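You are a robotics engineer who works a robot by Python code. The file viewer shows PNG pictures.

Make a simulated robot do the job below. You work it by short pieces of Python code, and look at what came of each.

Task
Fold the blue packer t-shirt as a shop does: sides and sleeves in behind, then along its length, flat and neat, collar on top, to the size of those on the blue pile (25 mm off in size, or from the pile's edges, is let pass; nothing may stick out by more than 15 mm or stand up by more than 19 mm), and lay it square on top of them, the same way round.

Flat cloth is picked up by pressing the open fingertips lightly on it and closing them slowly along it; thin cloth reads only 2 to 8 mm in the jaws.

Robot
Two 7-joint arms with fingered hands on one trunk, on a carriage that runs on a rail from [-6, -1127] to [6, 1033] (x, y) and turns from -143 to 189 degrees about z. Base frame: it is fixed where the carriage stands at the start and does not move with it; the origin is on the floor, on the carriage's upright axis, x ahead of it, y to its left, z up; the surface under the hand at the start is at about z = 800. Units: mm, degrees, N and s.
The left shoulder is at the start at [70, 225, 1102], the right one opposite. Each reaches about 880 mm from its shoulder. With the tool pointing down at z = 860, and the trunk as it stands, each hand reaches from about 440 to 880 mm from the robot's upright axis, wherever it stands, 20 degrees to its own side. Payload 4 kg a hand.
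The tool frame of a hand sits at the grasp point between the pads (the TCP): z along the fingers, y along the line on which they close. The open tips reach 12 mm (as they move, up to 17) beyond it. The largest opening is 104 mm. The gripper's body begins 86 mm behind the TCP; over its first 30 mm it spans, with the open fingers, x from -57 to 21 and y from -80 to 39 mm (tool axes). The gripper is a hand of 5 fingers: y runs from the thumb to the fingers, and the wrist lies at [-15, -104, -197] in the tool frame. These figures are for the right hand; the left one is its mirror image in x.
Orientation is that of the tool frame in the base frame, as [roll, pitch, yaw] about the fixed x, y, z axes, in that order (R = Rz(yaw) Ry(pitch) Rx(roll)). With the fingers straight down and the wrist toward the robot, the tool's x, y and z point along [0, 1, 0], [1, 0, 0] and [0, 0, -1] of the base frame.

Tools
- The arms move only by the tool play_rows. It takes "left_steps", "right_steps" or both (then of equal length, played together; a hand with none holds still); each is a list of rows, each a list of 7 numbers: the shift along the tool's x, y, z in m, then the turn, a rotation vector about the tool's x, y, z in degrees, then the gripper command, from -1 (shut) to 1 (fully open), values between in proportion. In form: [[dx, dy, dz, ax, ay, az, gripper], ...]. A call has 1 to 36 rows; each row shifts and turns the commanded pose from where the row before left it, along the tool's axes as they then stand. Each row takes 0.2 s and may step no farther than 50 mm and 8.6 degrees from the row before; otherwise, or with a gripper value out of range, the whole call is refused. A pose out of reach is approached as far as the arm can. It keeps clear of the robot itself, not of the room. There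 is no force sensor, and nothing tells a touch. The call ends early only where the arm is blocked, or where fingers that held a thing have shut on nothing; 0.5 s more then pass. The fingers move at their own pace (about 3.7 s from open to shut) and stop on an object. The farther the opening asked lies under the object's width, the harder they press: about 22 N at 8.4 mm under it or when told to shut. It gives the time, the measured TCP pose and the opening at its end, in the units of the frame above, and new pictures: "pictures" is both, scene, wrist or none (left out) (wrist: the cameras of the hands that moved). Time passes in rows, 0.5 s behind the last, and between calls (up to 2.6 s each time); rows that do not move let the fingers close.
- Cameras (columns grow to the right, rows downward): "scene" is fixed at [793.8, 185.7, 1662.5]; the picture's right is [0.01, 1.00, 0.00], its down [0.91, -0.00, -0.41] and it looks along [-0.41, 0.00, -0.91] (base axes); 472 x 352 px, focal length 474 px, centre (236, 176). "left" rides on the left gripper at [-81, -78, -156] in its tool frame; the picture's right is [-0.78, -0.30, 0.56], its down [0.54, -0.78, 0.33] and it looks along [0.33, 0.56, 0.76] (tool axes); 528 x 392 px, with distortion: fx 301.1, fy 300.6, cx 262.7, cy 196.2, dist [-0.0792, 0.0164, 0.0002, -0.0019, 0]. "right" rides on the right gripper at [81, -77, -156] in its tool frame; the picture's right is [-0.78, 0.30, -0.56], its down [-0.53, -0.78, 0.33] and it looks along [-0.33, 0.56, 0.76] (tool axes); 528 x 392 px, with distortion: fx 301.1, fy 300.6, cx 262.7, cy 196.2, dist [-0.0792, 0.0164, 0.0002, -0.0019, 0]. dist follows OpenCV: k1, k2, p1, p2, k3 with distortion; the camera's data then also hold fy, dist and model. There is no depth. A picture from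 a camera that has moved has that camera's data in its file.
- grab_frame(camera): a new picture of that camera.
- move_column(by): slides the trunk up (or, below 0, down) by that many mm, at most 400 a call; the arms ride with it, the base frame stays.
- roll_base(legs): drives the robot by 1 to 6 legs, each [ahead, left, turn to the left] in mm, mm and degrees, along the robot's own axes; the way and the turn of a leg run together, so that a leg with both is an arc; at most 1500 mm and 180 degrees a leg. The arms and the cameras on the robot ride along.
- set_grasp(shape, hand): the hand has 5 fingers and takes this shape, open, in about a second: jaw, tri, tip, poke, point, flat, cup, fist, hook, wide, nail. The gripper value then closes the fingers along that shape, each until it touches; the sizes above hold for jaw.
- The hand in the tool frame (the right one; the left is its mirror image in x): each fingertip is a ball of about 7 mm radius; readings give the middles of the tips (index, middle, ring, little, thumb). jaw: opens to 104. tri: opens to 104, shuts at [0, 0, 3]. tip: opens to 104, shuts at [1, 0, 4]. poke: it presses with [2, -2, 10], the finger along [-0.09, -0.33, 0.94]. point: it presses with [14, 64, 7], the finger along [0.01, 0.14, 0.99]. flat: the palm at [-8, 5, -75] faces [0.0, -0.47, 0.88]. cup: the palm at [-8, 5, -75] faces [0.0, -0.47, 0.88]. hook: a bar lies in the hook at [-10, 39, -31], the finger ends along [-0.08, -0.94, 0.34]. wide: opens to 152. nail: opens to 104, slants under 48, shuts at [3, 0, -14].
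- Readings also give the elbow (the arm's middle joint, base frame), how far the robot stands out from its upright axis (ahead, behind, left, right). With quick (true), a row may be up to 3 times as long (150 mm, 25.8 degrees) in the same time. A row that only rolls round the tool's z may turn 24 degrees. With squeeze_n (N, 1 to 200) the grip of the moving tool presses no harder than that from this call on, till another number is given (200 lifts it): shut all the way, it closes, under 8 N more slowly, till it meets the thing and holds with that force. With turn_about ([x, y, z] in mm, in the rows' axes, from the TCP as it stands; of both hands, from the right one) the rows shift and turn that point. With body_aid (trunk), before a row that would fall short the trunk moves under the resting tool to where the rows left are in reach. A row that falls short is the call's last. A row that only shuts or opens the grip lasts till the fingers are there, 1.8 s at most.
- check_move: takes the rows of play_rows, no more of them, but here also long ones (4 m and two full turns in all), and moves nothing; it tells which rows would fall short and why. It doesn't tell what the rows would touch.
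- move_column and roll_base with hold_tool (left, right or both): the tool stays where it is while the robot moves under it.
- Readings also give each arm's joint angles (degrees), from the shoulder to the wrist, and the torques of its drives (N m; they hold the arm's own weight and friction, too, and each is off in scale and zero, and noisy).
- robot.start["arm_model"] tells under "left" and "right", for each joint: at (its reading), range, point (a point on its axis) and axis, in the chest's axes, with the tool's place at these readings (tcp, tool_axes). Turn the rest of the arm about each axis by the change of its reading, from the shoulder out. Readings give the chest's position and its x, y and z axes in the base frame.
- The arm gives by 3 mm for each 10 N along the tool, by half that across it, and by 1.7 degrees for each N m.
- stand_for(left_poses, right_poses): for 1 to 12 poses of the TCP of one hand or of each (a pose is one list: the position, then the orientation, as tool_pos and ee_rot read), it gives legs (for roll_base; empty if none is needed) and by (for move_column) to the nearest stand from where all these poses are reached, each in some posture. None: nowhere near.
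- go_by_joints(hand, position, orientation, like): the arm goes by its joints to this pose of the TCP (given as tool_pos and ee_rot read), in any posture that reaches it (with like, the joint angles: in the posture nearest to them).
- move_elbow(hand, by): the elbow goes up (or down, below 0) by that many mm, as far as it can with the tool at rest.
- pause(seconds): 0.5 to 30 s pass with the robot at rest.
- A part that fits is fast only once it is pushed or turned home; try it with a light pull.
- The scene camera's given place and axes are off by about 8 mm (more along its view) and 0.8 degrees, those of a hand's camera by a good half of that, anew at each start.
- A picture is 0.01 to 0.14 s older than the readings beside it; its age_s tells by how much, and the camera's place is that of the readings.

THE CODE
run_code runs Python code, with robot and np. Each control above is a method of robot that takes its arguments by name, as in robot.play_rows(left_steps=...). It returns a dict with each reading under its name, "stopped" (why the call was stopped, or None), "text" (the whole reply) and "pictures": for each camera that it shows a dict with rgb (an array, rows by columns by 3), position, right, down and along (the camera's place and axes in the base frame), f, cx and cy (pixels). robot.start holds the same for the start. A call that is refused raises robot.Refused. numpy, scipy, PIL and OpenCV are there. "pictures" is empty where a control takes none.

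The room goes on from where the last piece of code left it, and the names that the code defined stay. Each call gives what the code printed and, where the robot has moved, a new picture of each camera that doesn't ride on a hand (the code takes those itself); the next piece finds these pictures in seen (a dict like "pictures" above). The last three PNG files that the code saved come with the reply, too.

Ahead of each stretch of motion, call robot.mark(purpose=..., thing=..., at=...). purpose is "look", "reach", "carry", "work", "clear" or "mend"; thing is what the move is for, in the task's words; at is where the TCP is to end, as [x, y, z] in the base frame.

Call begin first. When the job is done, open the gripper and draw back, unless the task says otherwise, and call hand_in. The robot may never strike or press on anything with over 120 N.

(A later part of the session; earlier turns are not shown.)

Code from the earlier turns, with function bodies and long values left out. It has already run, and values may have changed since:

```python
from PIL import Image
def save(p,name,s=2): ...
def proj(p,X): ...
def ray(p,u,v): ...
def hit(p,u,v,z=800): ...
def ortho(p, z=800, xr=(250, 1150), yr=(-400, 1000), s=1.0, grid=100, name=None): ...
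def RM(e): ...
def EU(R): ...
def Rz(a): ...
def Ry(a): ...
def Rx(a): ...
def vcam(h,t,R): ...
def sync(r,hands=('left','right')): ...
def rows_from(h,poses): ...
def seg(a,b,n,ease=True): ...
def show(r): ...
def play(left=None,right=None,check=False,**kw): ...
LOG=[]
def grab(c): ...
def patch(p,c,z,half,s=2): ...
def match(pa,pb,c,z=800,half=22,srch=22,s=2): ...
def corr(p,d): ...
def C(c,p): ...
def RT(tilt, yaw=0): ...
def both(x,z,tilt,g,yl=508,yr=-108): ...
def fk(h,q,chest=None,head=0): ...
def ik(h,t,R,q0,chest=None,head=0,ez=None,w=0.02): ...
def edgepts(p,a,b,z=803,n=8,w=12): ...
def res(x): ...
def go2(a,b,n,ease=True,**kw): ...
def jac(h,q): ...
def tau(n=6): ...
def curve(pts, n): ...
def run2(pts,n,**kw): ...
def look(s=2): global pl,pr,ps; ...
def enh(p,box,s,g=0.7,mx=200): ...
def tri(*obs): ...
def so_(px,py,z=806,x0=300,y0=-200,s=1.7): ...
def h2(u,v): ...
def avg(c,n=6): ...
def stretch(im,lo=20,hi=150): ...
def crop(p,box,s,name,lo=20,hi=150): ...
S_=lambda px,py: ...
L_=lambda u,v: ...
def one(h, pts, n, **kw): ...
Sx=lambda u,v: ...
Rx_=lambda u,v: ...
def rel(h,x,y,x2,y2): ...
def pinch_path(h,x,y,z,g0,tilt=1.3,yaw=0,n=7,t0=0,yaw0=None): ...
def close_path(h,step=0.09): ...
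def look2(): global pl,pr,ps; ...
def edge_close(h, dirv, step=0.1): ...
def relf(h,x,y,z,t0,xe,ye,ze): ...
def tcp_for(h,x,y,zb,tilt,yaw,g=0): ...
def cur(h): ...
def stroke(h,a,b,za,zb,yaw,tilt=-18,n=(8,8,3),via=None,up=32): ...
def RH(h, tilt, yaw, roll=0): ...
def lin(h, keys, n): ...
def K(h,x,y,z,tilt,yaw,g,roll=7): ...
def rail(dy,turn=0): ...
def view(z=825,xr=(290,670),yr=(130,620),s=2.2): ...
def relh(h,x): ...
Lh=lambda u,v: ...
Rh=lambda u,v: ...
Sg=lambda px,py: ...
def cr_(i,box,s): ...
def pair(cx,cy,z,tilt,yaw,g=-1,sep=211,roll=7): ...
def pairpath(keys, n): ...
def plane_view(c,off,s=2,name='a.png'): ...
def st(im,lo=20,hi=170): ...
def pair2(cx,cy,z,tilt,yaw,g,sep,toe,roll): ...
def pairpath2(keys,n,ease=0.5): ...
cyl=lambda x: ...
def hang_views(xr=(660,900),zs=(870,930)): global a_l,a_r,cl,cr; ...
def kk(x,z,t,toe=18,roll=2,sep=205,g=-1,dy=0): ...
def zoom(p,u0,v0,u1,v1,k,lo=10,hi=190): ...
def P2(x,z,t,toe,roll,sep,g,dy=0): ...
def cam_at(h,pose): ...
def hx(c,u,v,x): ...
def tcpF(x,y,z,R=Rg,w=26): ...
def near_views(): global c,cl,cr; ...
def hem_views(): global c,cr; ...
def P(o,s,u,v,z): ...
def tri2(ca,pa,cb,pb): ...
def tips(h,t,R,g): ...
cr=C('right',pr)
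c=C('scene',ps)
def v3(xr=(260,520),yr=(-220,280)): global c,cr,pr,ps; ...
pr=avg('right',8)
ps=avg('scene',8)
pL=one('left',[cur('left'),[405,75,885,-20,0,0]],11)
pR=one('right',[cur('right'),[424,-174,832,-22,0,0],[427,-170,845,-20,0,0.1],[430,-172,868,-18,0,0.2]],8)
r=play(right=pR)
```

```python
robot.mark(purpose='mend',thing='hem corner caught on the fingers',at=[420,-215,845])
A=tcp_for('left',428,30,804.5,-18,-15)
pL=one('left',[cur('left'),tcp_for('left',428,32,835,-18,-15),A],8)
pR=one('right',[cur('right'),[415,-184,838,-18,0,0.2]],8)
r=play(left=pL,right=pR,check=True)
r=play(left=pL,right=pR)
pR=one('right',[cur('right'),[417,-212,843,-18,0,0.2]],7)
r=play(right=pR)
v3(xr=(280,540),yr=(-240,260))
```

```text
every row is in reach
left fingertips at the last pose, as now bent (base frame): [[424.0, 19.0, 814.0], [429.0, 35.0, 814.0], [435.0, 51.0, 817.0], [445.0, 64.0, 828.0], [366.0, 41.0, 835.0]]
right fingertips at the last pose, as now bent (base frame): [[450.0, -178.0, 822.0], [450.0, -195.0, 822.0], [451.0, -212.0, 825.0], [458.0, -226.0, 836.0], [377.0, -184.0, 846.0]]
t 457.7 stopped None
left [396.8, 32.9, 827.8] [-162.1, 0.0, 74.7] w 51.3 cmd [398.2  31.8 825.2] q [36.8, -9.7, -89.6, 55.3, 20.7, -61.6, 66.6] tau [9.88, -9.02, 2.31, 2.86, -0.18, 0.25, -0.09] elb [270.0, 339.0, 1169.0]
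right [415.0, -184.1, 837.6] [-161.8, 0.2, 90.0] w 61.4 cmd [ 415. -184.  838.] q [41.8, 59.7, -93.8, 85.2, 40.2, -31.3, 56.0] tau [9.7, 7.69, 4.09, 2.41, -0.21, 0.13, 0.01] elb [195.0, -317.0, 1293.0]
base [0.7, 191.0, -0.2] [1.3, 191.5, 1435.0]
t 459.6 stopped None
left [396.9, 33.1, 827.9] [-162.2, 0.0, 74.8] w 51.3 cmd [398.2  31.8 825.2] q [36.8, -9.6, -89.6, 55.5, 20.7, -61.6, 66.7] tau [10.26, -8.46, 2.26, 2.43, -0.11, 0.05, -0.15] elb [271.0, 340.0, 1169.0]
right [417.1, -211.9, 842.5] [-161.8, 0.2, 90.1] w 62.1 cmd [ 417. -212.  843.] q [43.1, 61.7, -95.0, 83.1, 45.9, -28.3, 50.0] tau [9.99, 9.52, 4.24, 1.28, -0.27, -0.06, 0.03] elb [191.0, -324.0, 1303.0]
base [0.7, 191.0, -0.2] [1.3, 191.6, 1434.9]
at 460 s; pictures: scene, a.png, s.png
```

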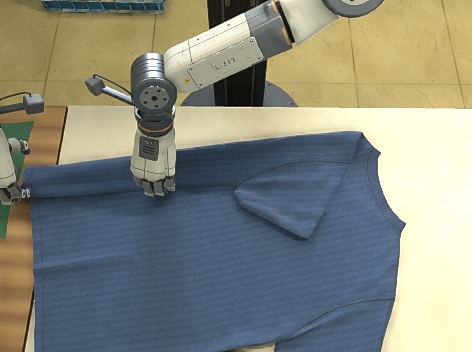

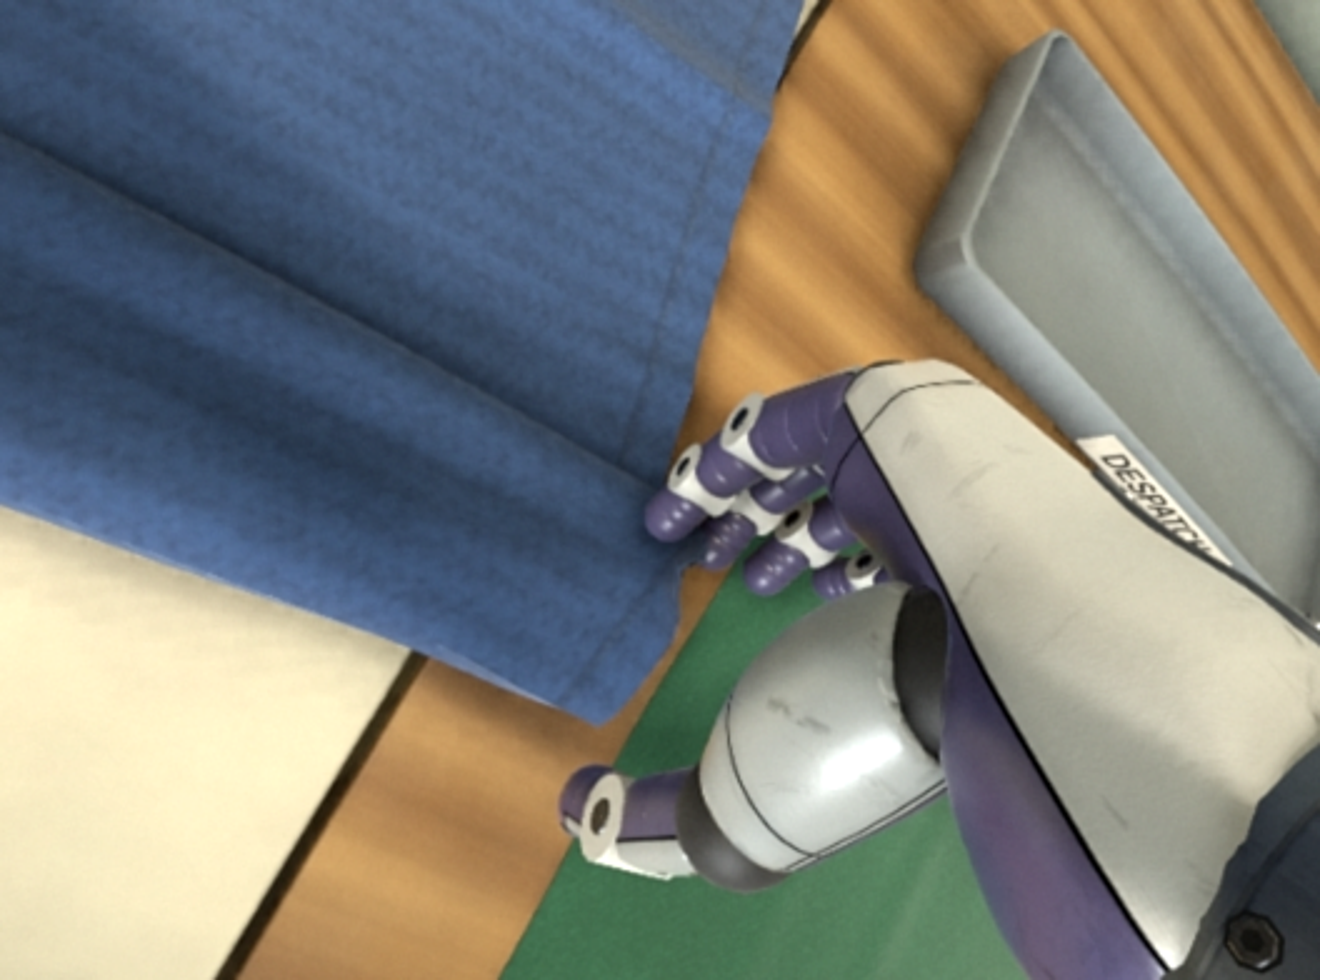

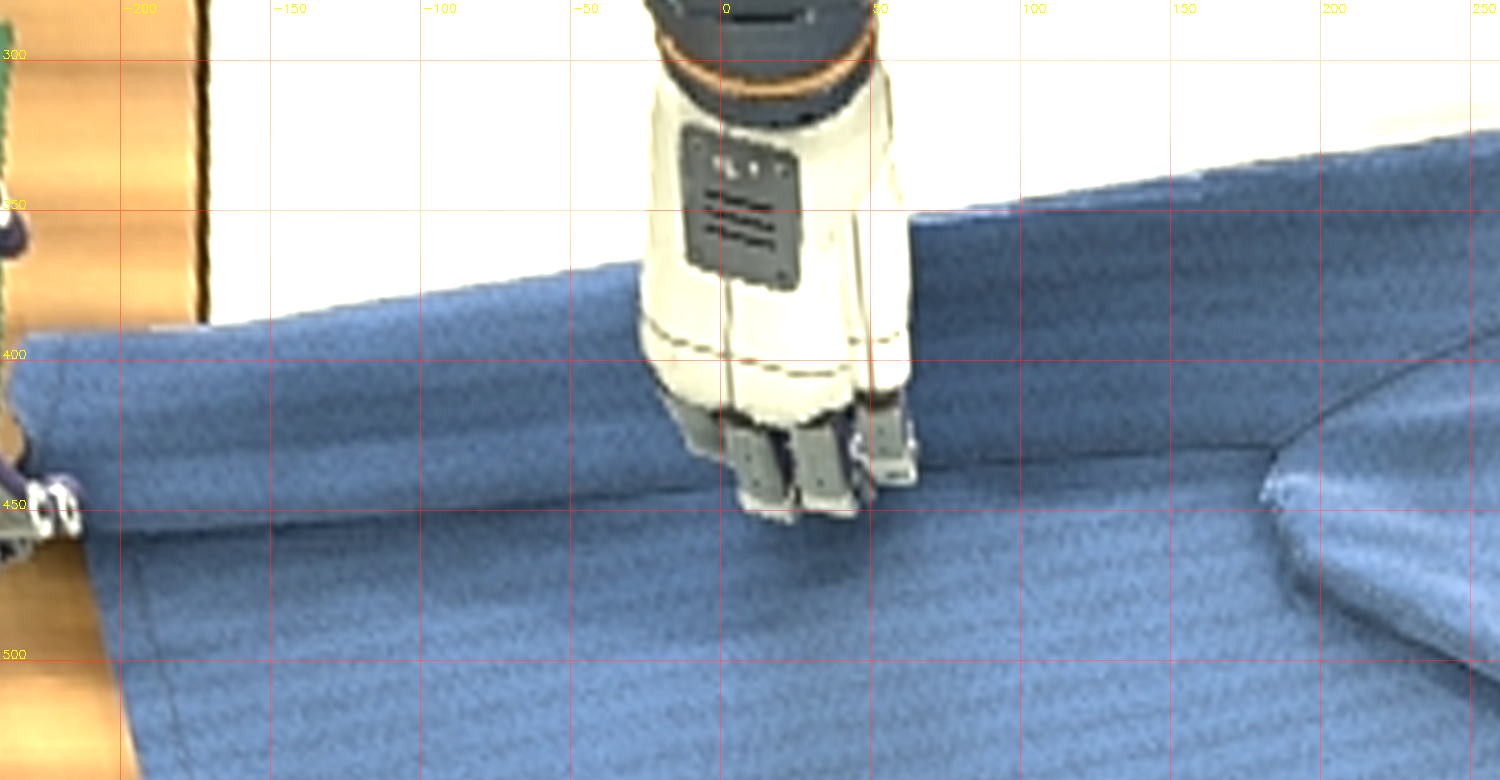

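```python
robot.mark(purpose='mend',thing='hem corner caught on the fingers',at=[419,-228,856])
q=cur('left'); q2=list(q); q2[2]-=4.5
r=play(left=one('left',[q,q2],3))
pR=one('right',[cur('right'),[419,-228,856,-18,0,0.2]],7)
r=play(right=pR)
v3(xr=(280,540),yr=(-260,240))
```

```text
t 460.9 stopped None
left [398.0, 32.8, 825.2] [-162.5, 0.0, 74.8] w 50.8 cmd [398.2  31.8 820.7] q [36.6, -10.0, -89.6, 54.4, 20.3, -60.9, 66.7] tau [8.54, -7.55, 1.84, 2.07, -0.03, 0.14, -0.1] elb [269.0, 338.0, 1169.0]
right [416.8, -211.5, 842.6] [-161.8, 0.2, 90.0] w 62.1 cmd [ 417. -212.  843.] q [43.1, 61.7, -94.9, 83.1, 45.9, -28.4, 50.1] tau [9.65, 9.15, 4.45, 1.84, -0.26, 0.08, -0.06] elb [191.0, -324.0, 1303.0]
base [0.7, 191.0, -0.2] [1.0, 192.1, 1434.9]
t 463.0 stopped None
left [397.6, 31.3, 826.3] [-162.7, 0.1, 74.7] w 51.3 cmd [398.2  31.8 820.7] q [36.6, -9.9, -89.6, 54.8, 20.1, -60.9, 66.9] tau [8.55, -6.17, 1.58, 1.34, 0.06, -0.23, -0.16] elb [269.0, 338.0, 1169.0]
right [418.6, -228.1, 855.7] [-161.8, 0.2, 90.0] w 61.9 cmd [ 419. -228.  856.] q [44.7, 63.9, -95.4, 83.6, 49.8, -28.0, 46.1] tau [9.49, 8.16, 4.6, 2.51, -0.3, 0.22, 0.08] elb [187.0, -330.0, 1315.0]
base [0.7, 190.9, -0.2] [0.7, 191.6, 1434.9]
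at 463 s; pictures: scene, a.png, s.png
```

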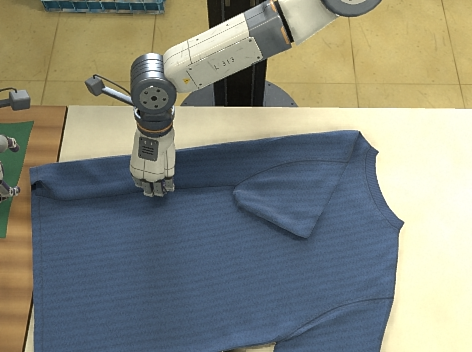

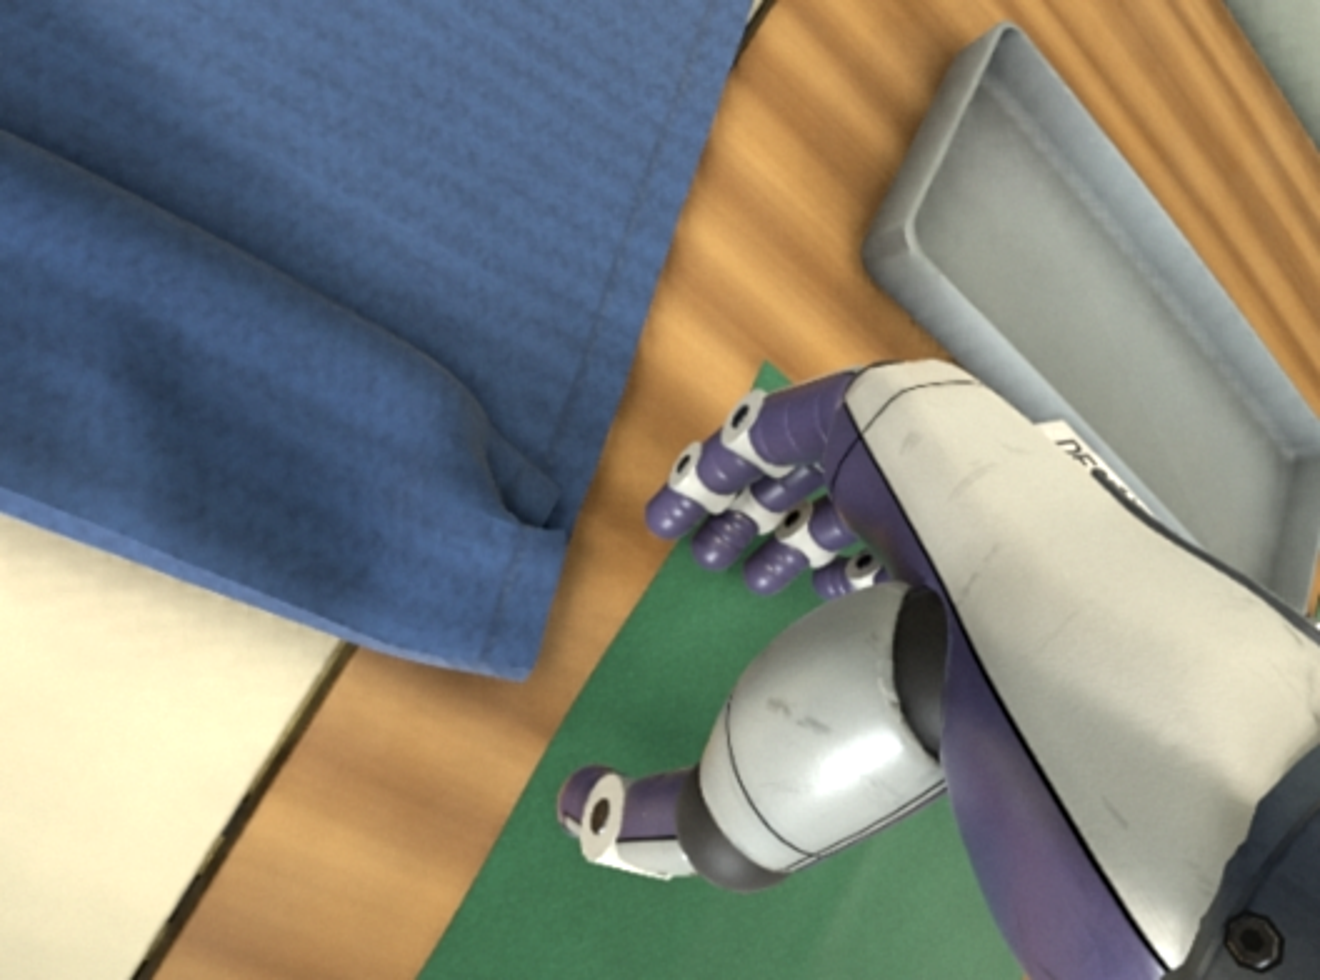

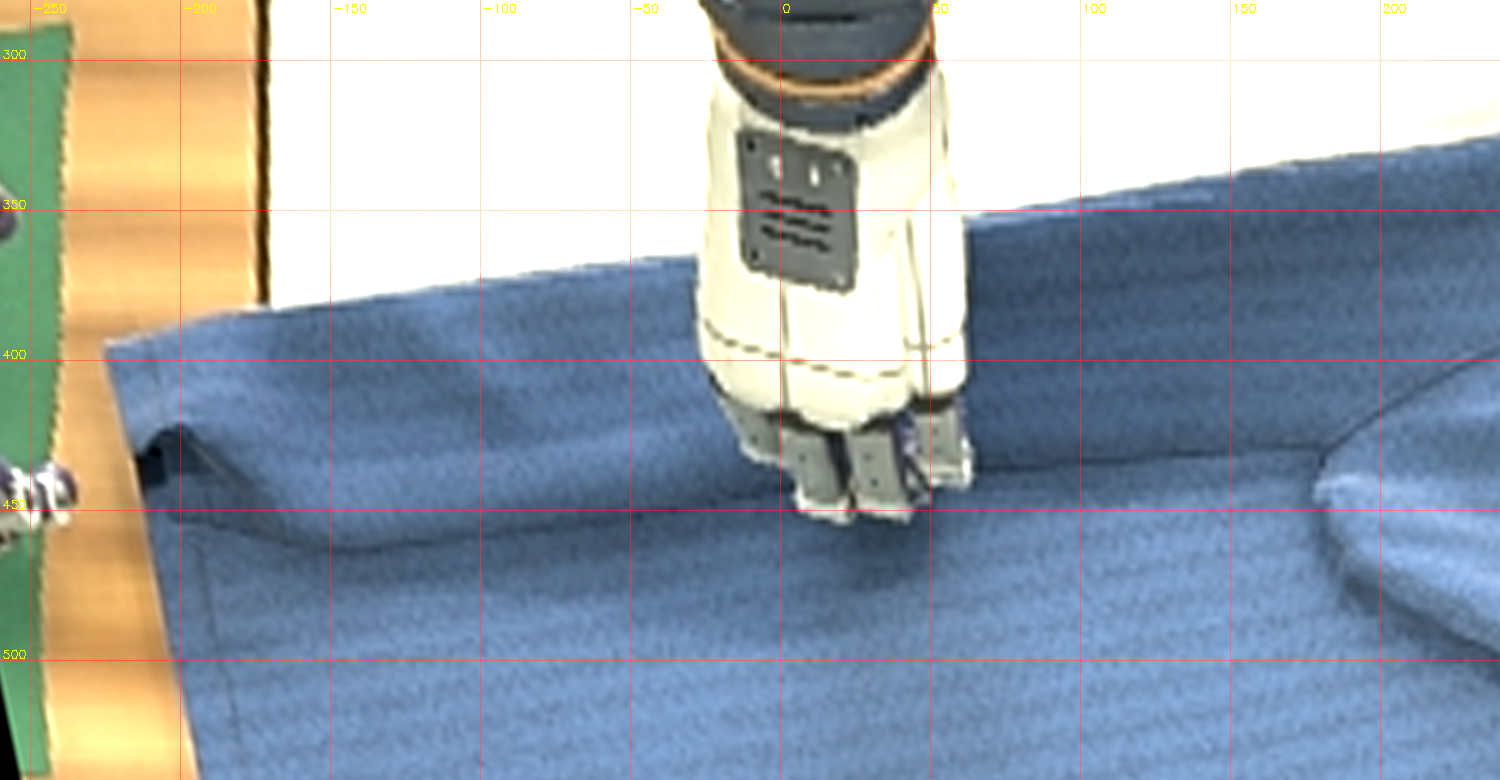

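```python
Image.fromarray(st(ortho(c,803,(280,760),(-260,560),1.7,50),10,190)).save('s.png')
pl=avg('left',3); cl=C('left',pl)
Image.fromarray(np.hstack([st(ortho(cr,803,(350,900),(-260,20),1.7,50),10,190),st(ortho(cl,803,(350,900),(-60,480),1.7,50),10,190)])).save('a.png')
```

```text
at 463 s; pictures: s.png, a.png
```

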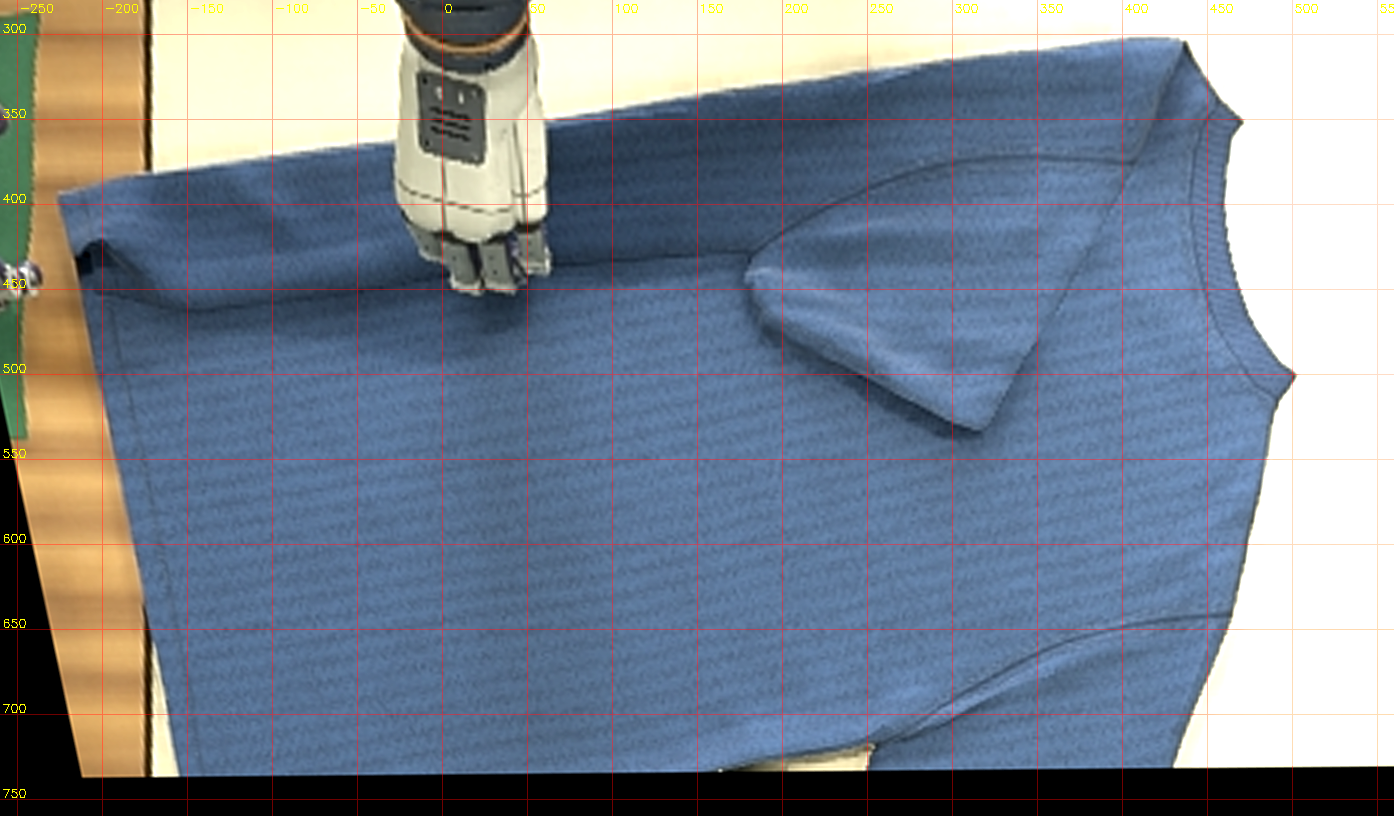

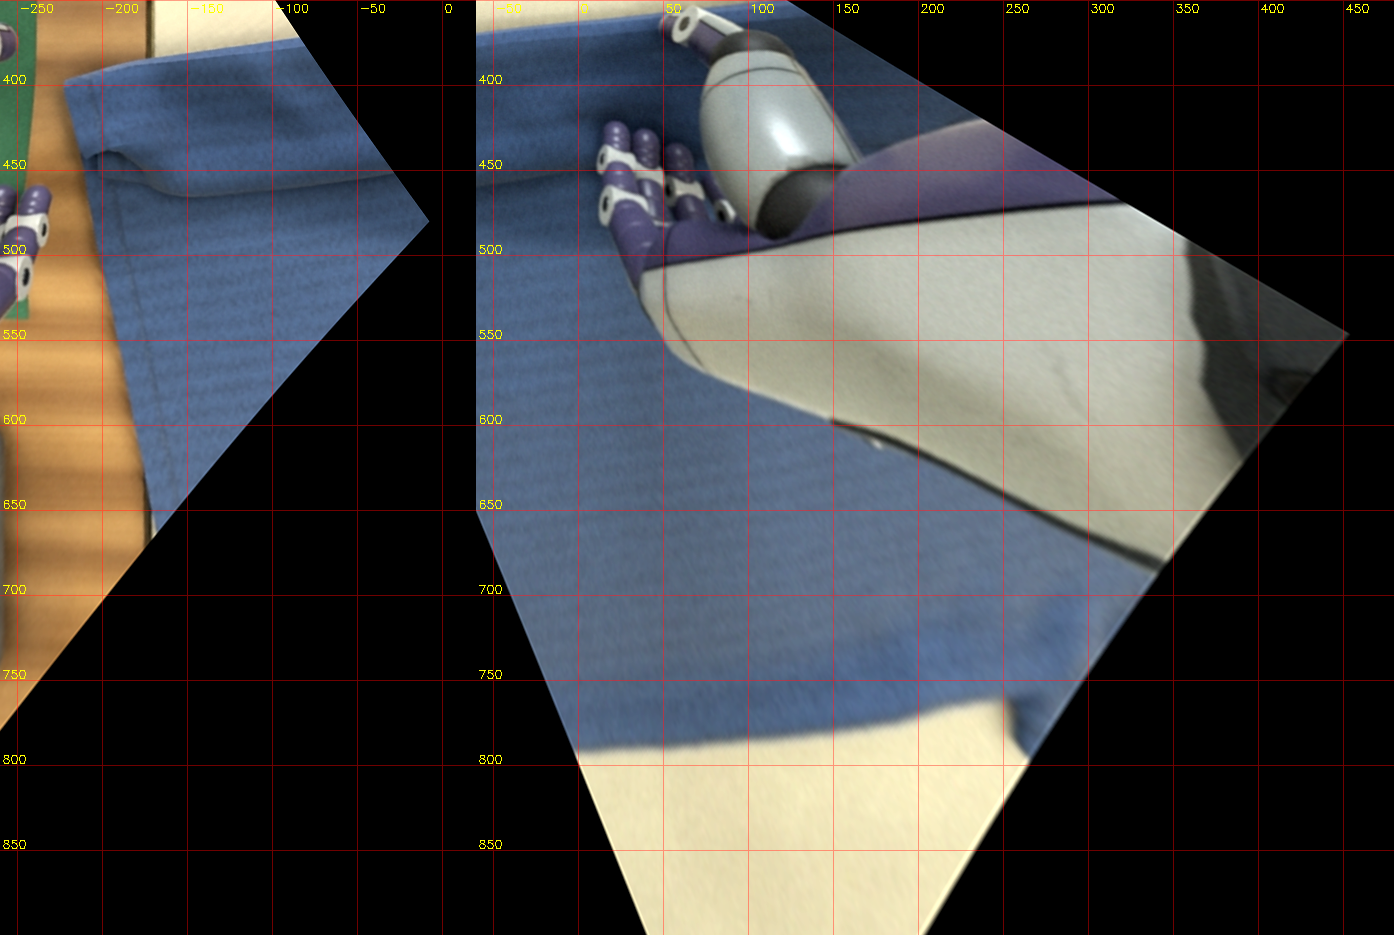

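```python
q=cam_at('right',(np.array([316.2,-147.1,837.5]),RM([171.8,0.1,89.9])))
print(np.round(q['position']))
for u,v in [(758,107),(655,0),(722,380),(807,42),(360,837)]:
    print(u,v,np.round(hit(q,u/2.5-0.3,v/2.5-0.3,803),1))
def old(i,xr,yr,s):
    n,q=LOG[i]; return st(ortho(C(n,q),803,xr,yr,s,50),10,190)
sc=[i for i,(n,q) in enumerate(LOG) if n=='scene']; print(sc[-14:])
Image.fromarray(np.vstack([np.hstack([old(i,(230,750),(-240,560),0.9) for i in sc[a:b]]) for a,b in ((-17,-15),(-8,-6))])).save('a.png')
```

```text
[220. -66. 983.]
758 107 [ 758. -147.  803.]
655 0 [774.6 -51.7 803. ]
722 380 [ 475.7 -170.6  803. ]
807 42 [ 974.9 -173.3  803. ]
360 837 [ 258. -110.  803.]
[193, 196, 199, 202, 205, 208, 211, 214, 217, 218, 221, 224, 227, 230]
at 463 s; pictures: a.png
```

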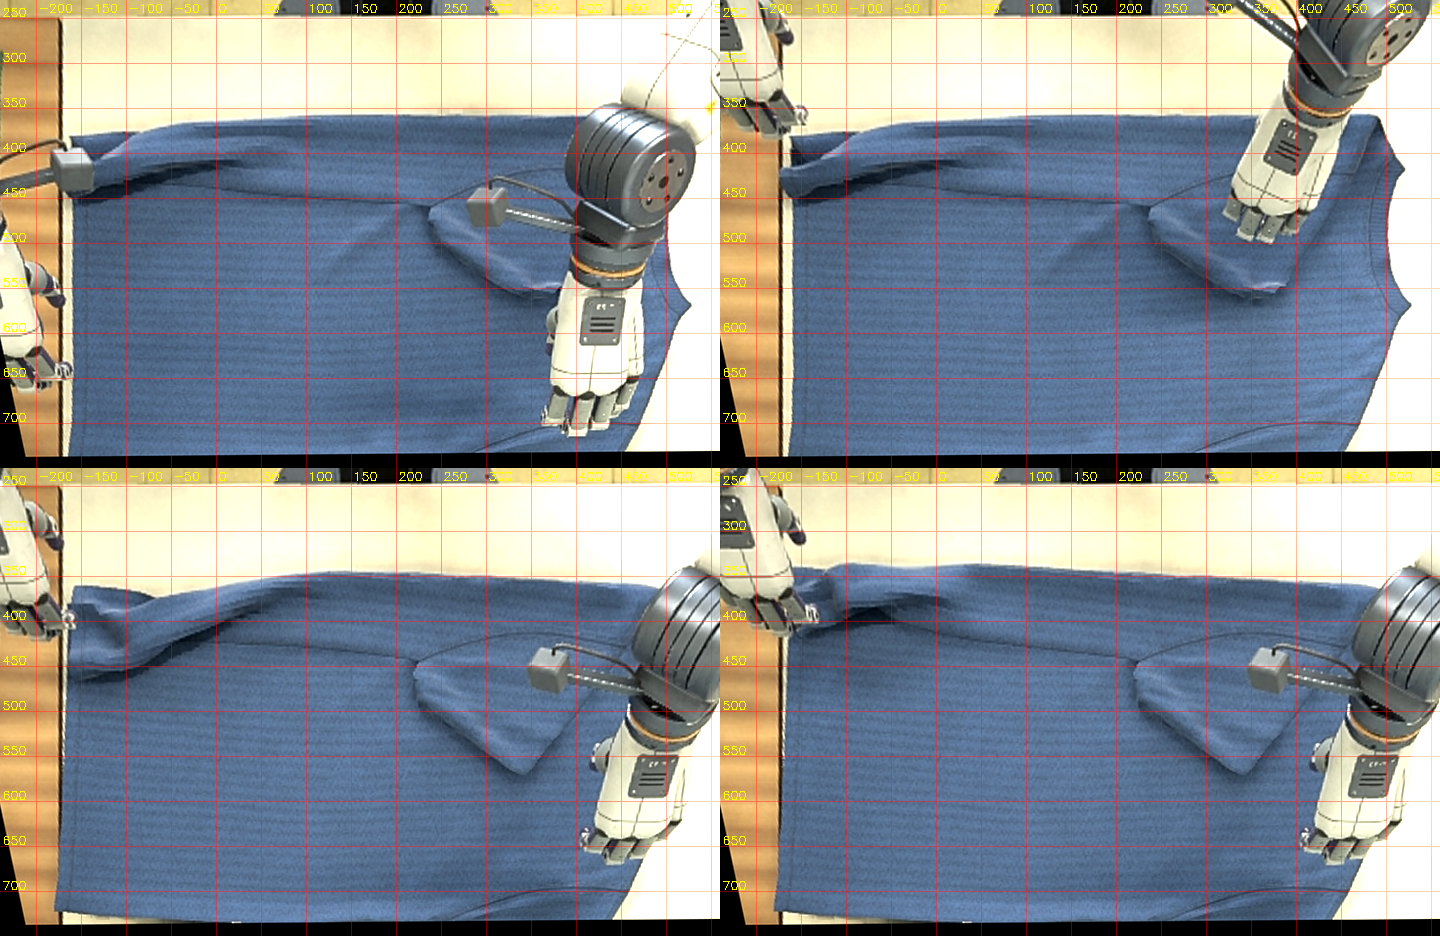

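```python
robot.mark(purpose='mend',thing='blue t-shirt, slid square on the table',at=[455,475,822])
A=tcp_for('left',452,412,799.5,-18,0); B=tcp_for('left',487,484,799.5,-18,-7)
A2=tcp_for('right',520,-150,802,-18,0); B2=tcp_for('right',481,-84,802,-18,-7)
q=cur('left')
pL=one('left',[q,[q[0],q[1]+8,q[2]+35,-18,-13,0],tcp_for('left',450,380,850,-18,0),tcp_for('left',452,412,828,-18,0),A],18)
pR=one('right',[cur('right'),tcp_for('right',505,-175,850,-18,0),tcp_for('right',520,-150,828,-18,0),A2],18)
r=play(left=pL,right=pR)
r=play(left=one('left',[A,B],10),right=one('right',[A2,B2],10))
look2(); c=C('scene',avg('scene',3))
Image.fromarray(st(ortho(c,803,(280,760),(-220,620),1.65,50),10,190)).save('s.png')
```

```text
t 467.3 stopped None
left [424.6, 406.6, 823.8] [-162.6, 0.3, 89.5] w 50.6 cmd [422.8 406.  820.2] q [33.9, 43.2, -83.1, 88.3, 25.5, -49.2, 67.1] tau [7.35, 7.09, 2.49, 1.23, 0.02, 0.0, -0.13] elb [220.0, 634.0, 1219.0]
right [490.9, -144.1, 823.4] [-161.9, 0.2, 90.0] w 52.2 cmd [ 490.8 -144.   822.7] q [46.7, 46.9, -94.1, 70.7, 50.1, -33.1, 47.8] tau [11.29, 5.45, 4.1, 1.65, -0.22, 0.2, 0.02] elb [249.0, -268.0, 1265.0]
base [0.7, 191.0, -0.2] [0.5, 191.5, 1435.0]
t 469.7 stopped None
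left [459.3, 480.6, 824.3] [-162.7, 0.1, 82.4] w 51.8 cmd [457.3 481.6 820.2] q [39.9, 47.8, -87.2, 79.9, 39.7, -36.8, 48.5] tau [8.6, 10.81, 2.91, 0.3, -0.14, -0.17, -0.14] elb [229.0, 655.0, 1249.0]
right [453.0, -74.9, 823.0] [-162.4, 0.1, 83.1] w 52.4 cmd [452.8 -74.5 822.7] q [41.5, 45.3, -90.8, 82.5, 32.1, -44.2, 71.8] tau [10.79, 5.07, 3.76, 3.72, -0.09, 0.14, 0.01] elb [238.0, -262.0, 1245.0]
base [0.7, 191.0, -0.2] [0.6, 191.0, 1435.1]
at 470 s; pictures: scene, h.png, s.png
```

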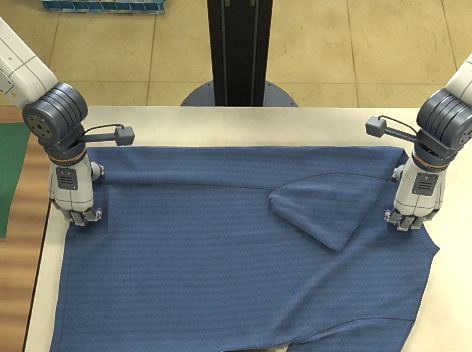

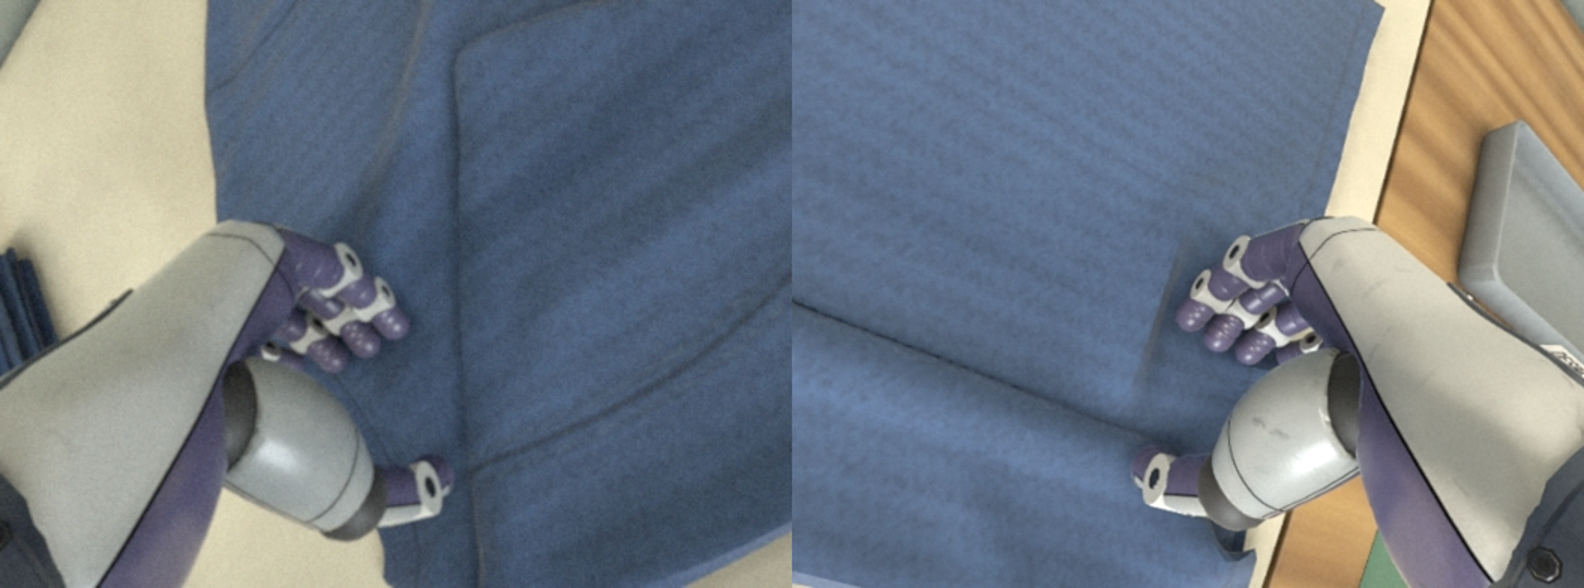

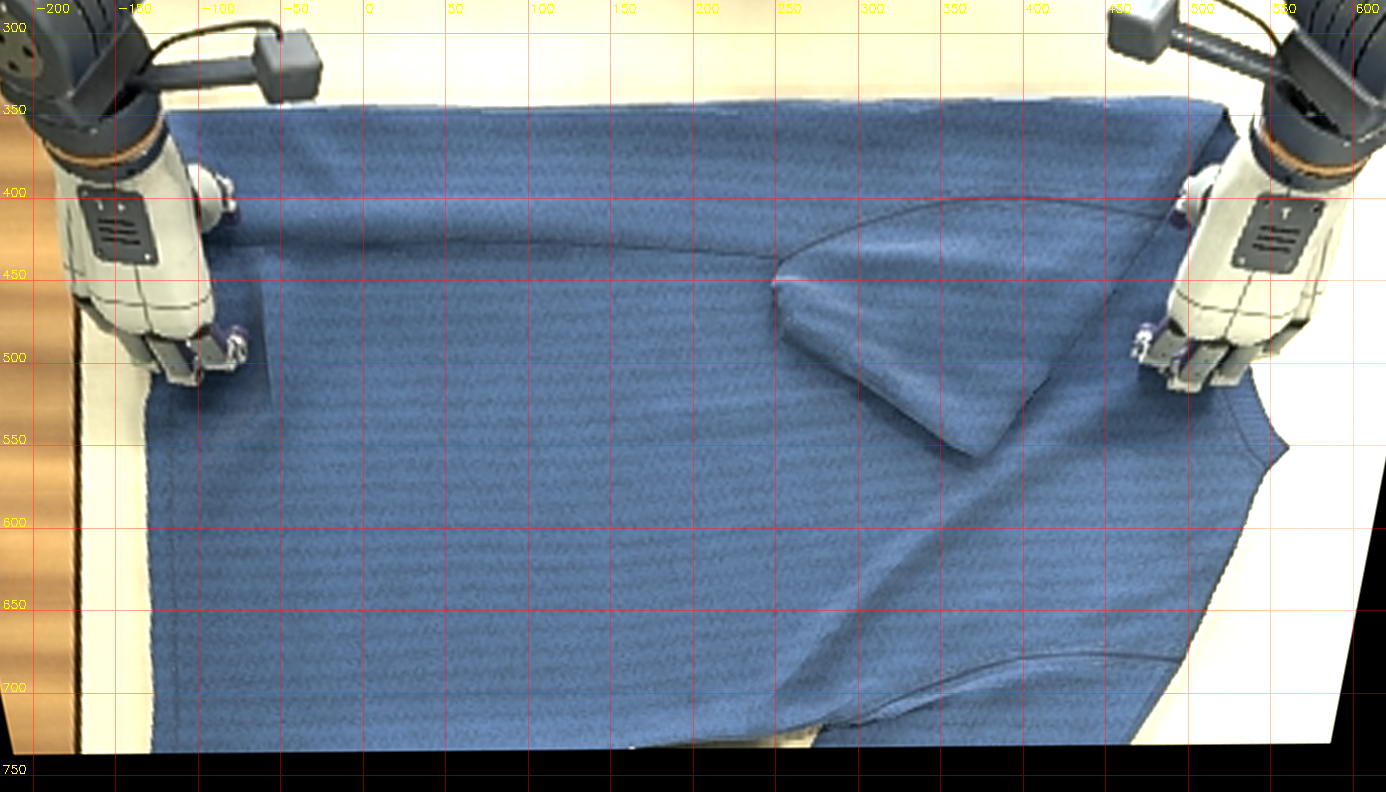

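```python
cr=C('right',pr); print('far hem corner',np.round(hit(cr,(1385-792)/1.5,8/1.5,803)))
robot.mark(purpose='reach',thing='far sleeve and hem corner of the blue t-shirt',at=[640,420,900])
q=cur('left'); w=cur('right')
pL=one('left',[q,[q[0]+8,q[1]-2,q[2]+35,-17,-6,0],[640,420,905,-5,0,0]],10)
pR=one('right',[w,[w[0]+8,w[1]-2,w[2]+35,-17,-6,0],[615,-105,900,-5,0,0]],10)
r=play(left=pL,right=pR)
r=robot.move_column(by=-310,hold_tool='both'); show(r); sync(r)
r=robot.roll_base(legs=[[0,0,-10]],hold_tool='both'); show(r); sync(r)
print([ (j['range']) for j in robot.start['arm_model']['left']['joints']] if 'joints' in robot.start['arm_model']['left'] else robot.start['arm_model']['left'])
look2(); cl=C('left',avg('left',3)); cr=C('right',avg('right',3))
Image.fromarray(np.hstack([st(ortho(cr,803,(620,920),(-200,0),3,50),10,200),st(ortho(cl,803,(620,920),(220,520),3,50),10,200)])).save('a.png')
```

```text
far hem corner [ 754. -133.  803.]
t 472.4 stopped None
left [640.3, 420.0, 907.9] [-174.9, 0.0, 89.6] w 51.8 cmd [640. 420. 905.] q [51.1, 32.6, -79.8, 64.2, 38.5, -41.7, 49.7] tau [14.54, 5.42, 4.02, 1.38, -0.21, 0.53, -0.07] elb [305.0, 583.0, 1251.0]
right [615.2, -104.9, 900.2] [-175.0, -0.2, 90.0] w 52.0 cmd [ 615. -105.  900.] q [53.3, 41.4, -88.2, 67.6, 42.8, -34.2, 51.2] tau [15.21, 4.74, 5.17, 2.33, -0.39, 0.45, 0.05] elb [286.0, -244.0, 1275.0]
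base [0.8, 191.0, -0.2] [0.8, 191.8, 1435.1]
t 477.4 stopped None
left [640.8, 419.7, 908.1] [-175.0, 0.0, 89.6] w 51.8 cmd [640. 420. 905.] q [76.4, 46.0, -72.8, 93.2, 58.2, -75.1, 46.4] tau [14.74, 3.41, 5.16, 0.42, -0.31, 0.6, -0.08] elb [317.0, 647.0, 1074.0]
right [615.2, -105.1, 900.7] [-175.0, -0.2, 90.0] w 52.0 cmd [ 615. -105.  900.] q [81.0, 57.3, -81.4, 97.4, 64.0, -67.4, 43.7] tau [14.7, 0.92, 7.0, 1.63, -0.46, 0.52, 0.0] elb [269.0, -309.0, 1098.0]
base [0.7, 191.0, -0.2] [1.4, 191.6, 1126.7]
t 479.4 stopped None
left [640.7, 420.4, 907.6] [-175.2, 0.2, 89.7] w 51.8 cmd [640.8 419.7 908.1] q [72.2, 62.4, -69.3, 102.3, 58.9, -74.7, 49.8] tau [12.59, 4.68, 5.43, 0.17, -0.26, 0.41, -0.12] elb [326.0, 660.0, 1080.0]
right [616.0, -103.7, 900.0] [-174.9, -0.1, 90.1] w 52.0 cmd [ 615.2 -105.1  900.7] q [81.2, 40.6, -80.5, 87.6, 63.6, -67.9, 39.4] tau [17.26, 0.86, 7.05, 1.53, -0.51, 0.56, 0.1] elb [260.0, -292.0, 1089.0]
base [2.6, 190.2, -10.1] [1.5, 191.6, 1126.8]
{'at': [19.91, 78.97, 22.73, 113.96, 82.49, -98.94, 19.89], 'range': [[-66.0, 170.0], [-23.0, 147.0], [-147.0, 147.0], [2.0, 144.0], [-164.0, 164.0], [-115.0, 115.0], [-172.0, 172.0]], 'point': [[70.0, 155.0, 0.0], [70.0, 225.0, 0.0], [76.6, 325.1, -18.4], [106.9, 560.2, -47.8], [180.4, 544.8, 24.6], [321.4, 472.8, 173.9], [354.6, 472.7, 130.1]], 'axis': [[0.0, -1.0, 0.0], [0.9402, 0.0, 0.3406], [-0.0652, -0.9815, 0.1799], [0.6716, -0.1765, -0.7196], [-0.648, 0.331, -0.686], [-0.2684, -0.9421, -0.201], [-0.6035, 0.0018, 0.7974]], 'slides': [False, False, False, False, False, False, False], 'tcp': [426.3, 457.3, -23.1], 'tool_axes': [[-0.003, 1.0, -0.0045], [1.0, 0.0031, 0.0021], [0.0021, -0.0045, -1.0]]}
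at 479 s; pictures: scene, h.png, s.png, a.png
```

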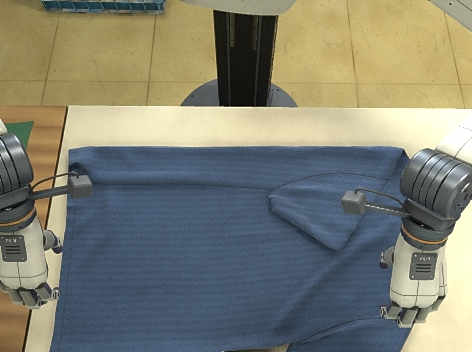

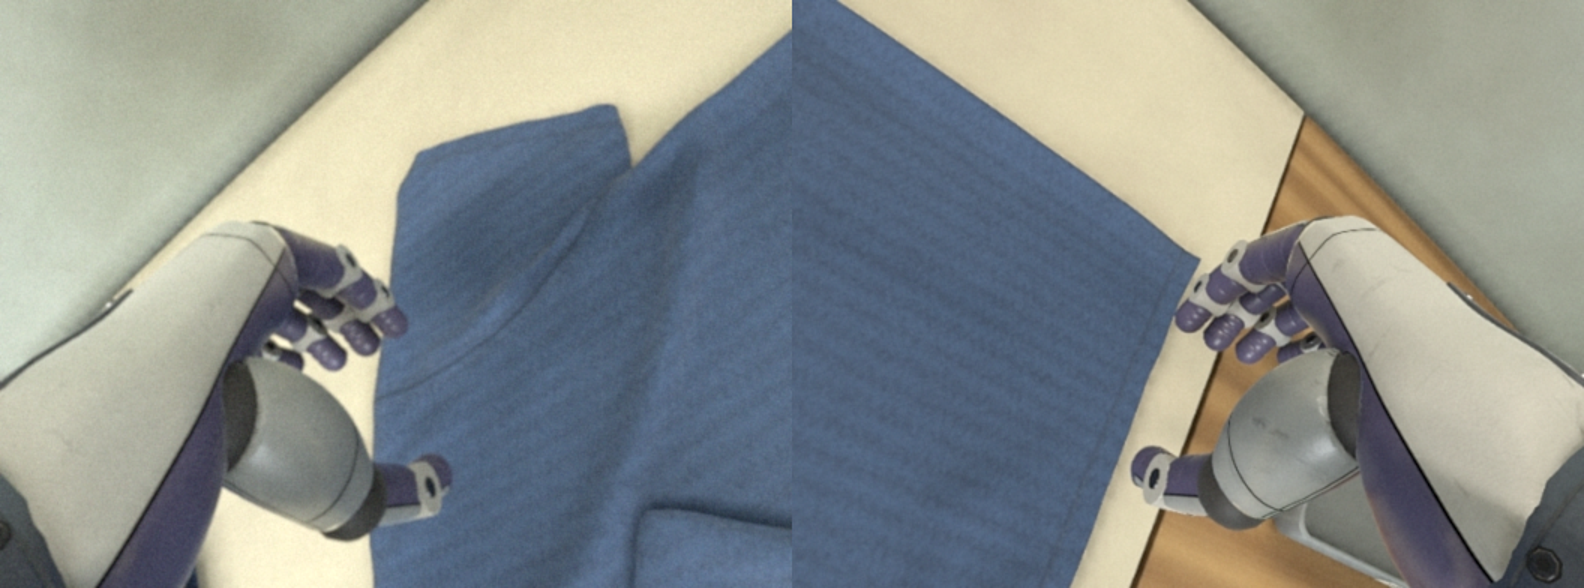

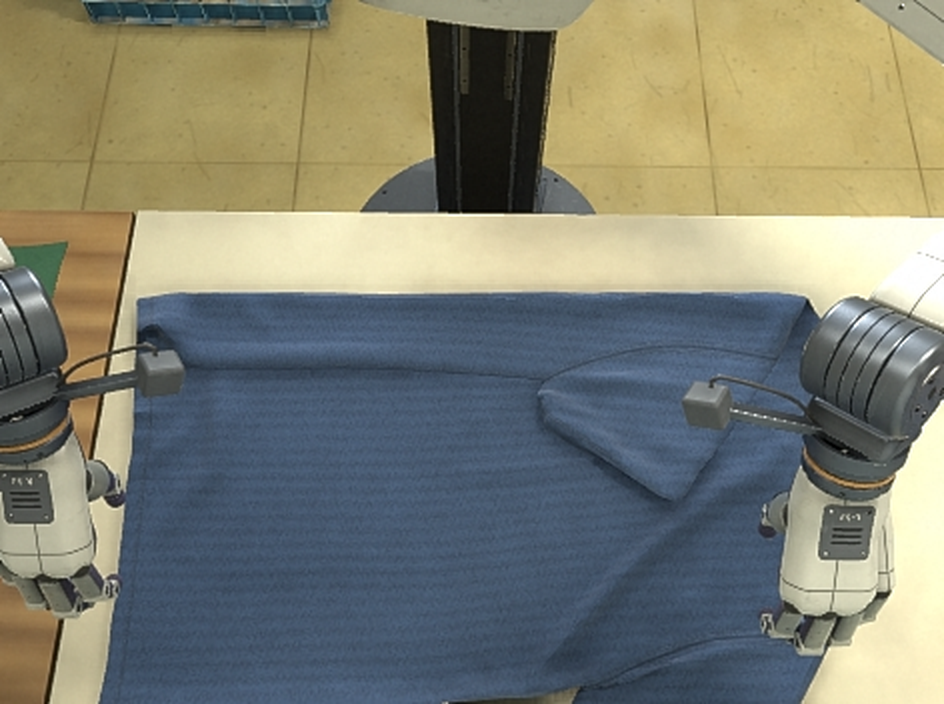

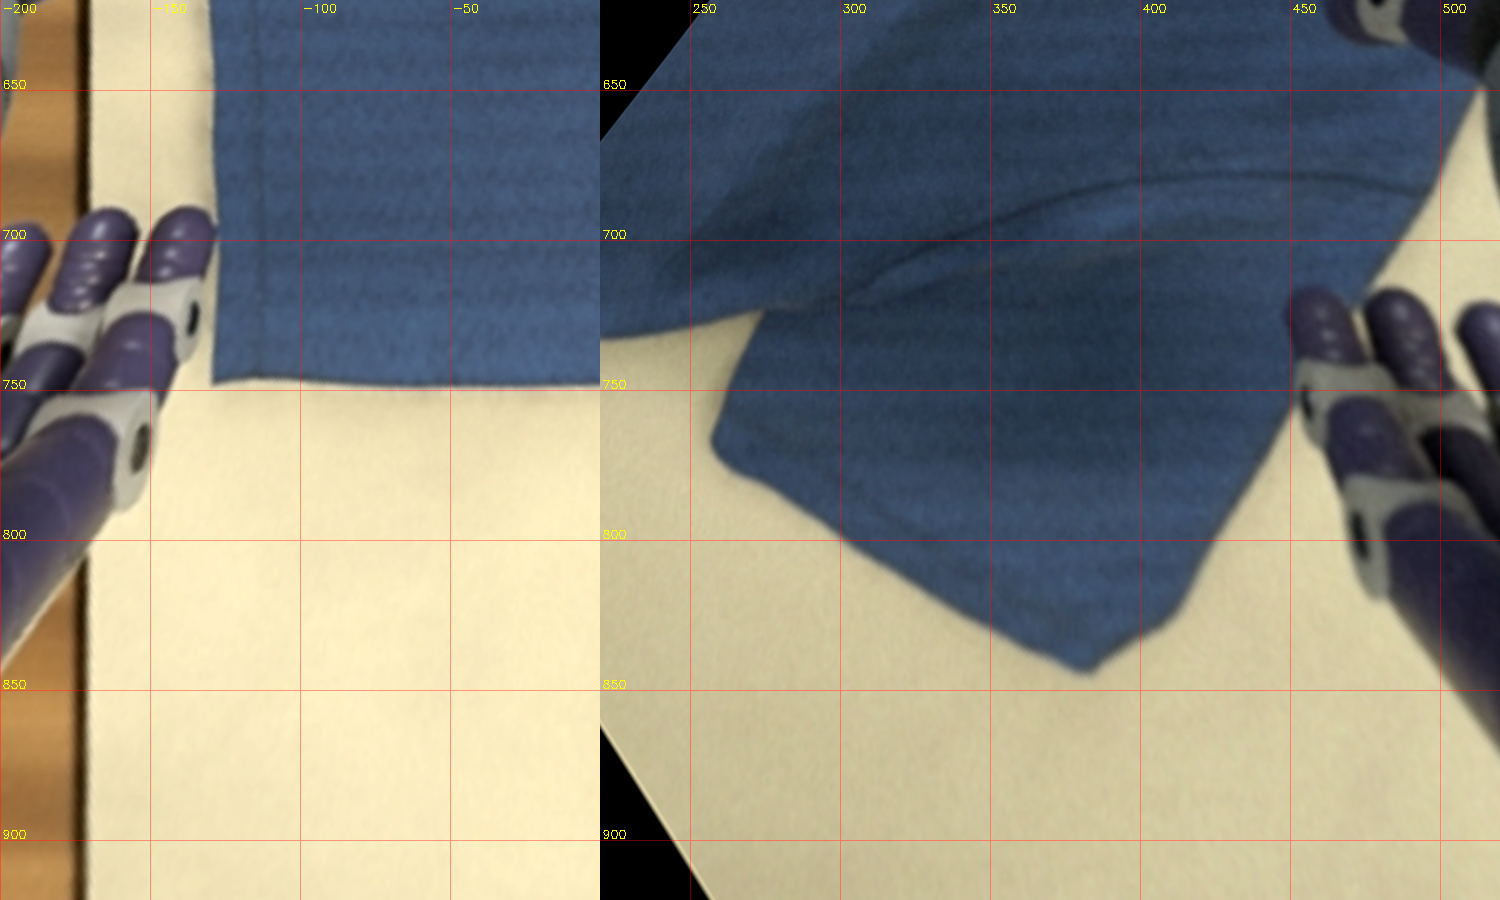

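```python
robot.mark(purpose='reach',thing='far cuff and hem corner of the blue t-shirt',at=[842,378,812])
pL=one('left',[cur('left'),[800,385,880,0,0,0],[842,378,840,0,0,0],[842,378,816,0,0,0]],13)
pR=one('right',[cur('right'),[725,-105,875,0,0,0],[749,-106,840,0,0,0],[749,-106,816,0,0,0]],13)
r=play(left=pL,right=pR,check=True)
if r['text'].startswith('every'):
    r=play(left=pL,right=pR); look2()
```

```text
every row is in reach
left fingertips at the last pose, as now bent (base frame): [[875.0, 372.0, 812.0], [875.0, 389.0, 812.0], [875.0, 406.0, 816.0], [878.0, 421.0, 828.0], [809.0, 378.0, 813.0]]
right fingertips at the last pose, as now bent (base frame): [[782.0, -100.0, 812.0], [782.0, -117.0, 812.0], [783.0, -134.0, 816.0], [785.0, -148.0, 828.0], [715.0, -106.0, 813.0]]
t 483.1 stopped None
left [841.7, 378.3, 815.8] [179.9, 0.0, 90.1] w 52.0 cmd [842. 378. 816.] q [73.2, 26.2, -69.5, 37.4, 55.9, -51.1, 25.1] tau [18.12, 1.96, 2.87, 0.81, 0.07, 0.47, -0.16] elb [430.0, 480.0, 1043.0]
right [748.8, -106.2, 816.8] [179.9, -0.2, 90.1] w 52.0 cmd [ 749. -106.  816.] q [75.9, 18.1, -79.6, 43.1, 65.2, -48.6, 19.2] tau [21.84, 0.24, 4.15, 2.5, -0.2, 0.65, 0.05] elb [332.0, -182.9, 1050.0]
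base [2.6, 190.2, -10.1] [1.2, 191.6, 1127.1]
at 483 s; pictures: scene, h.png, s.png
```

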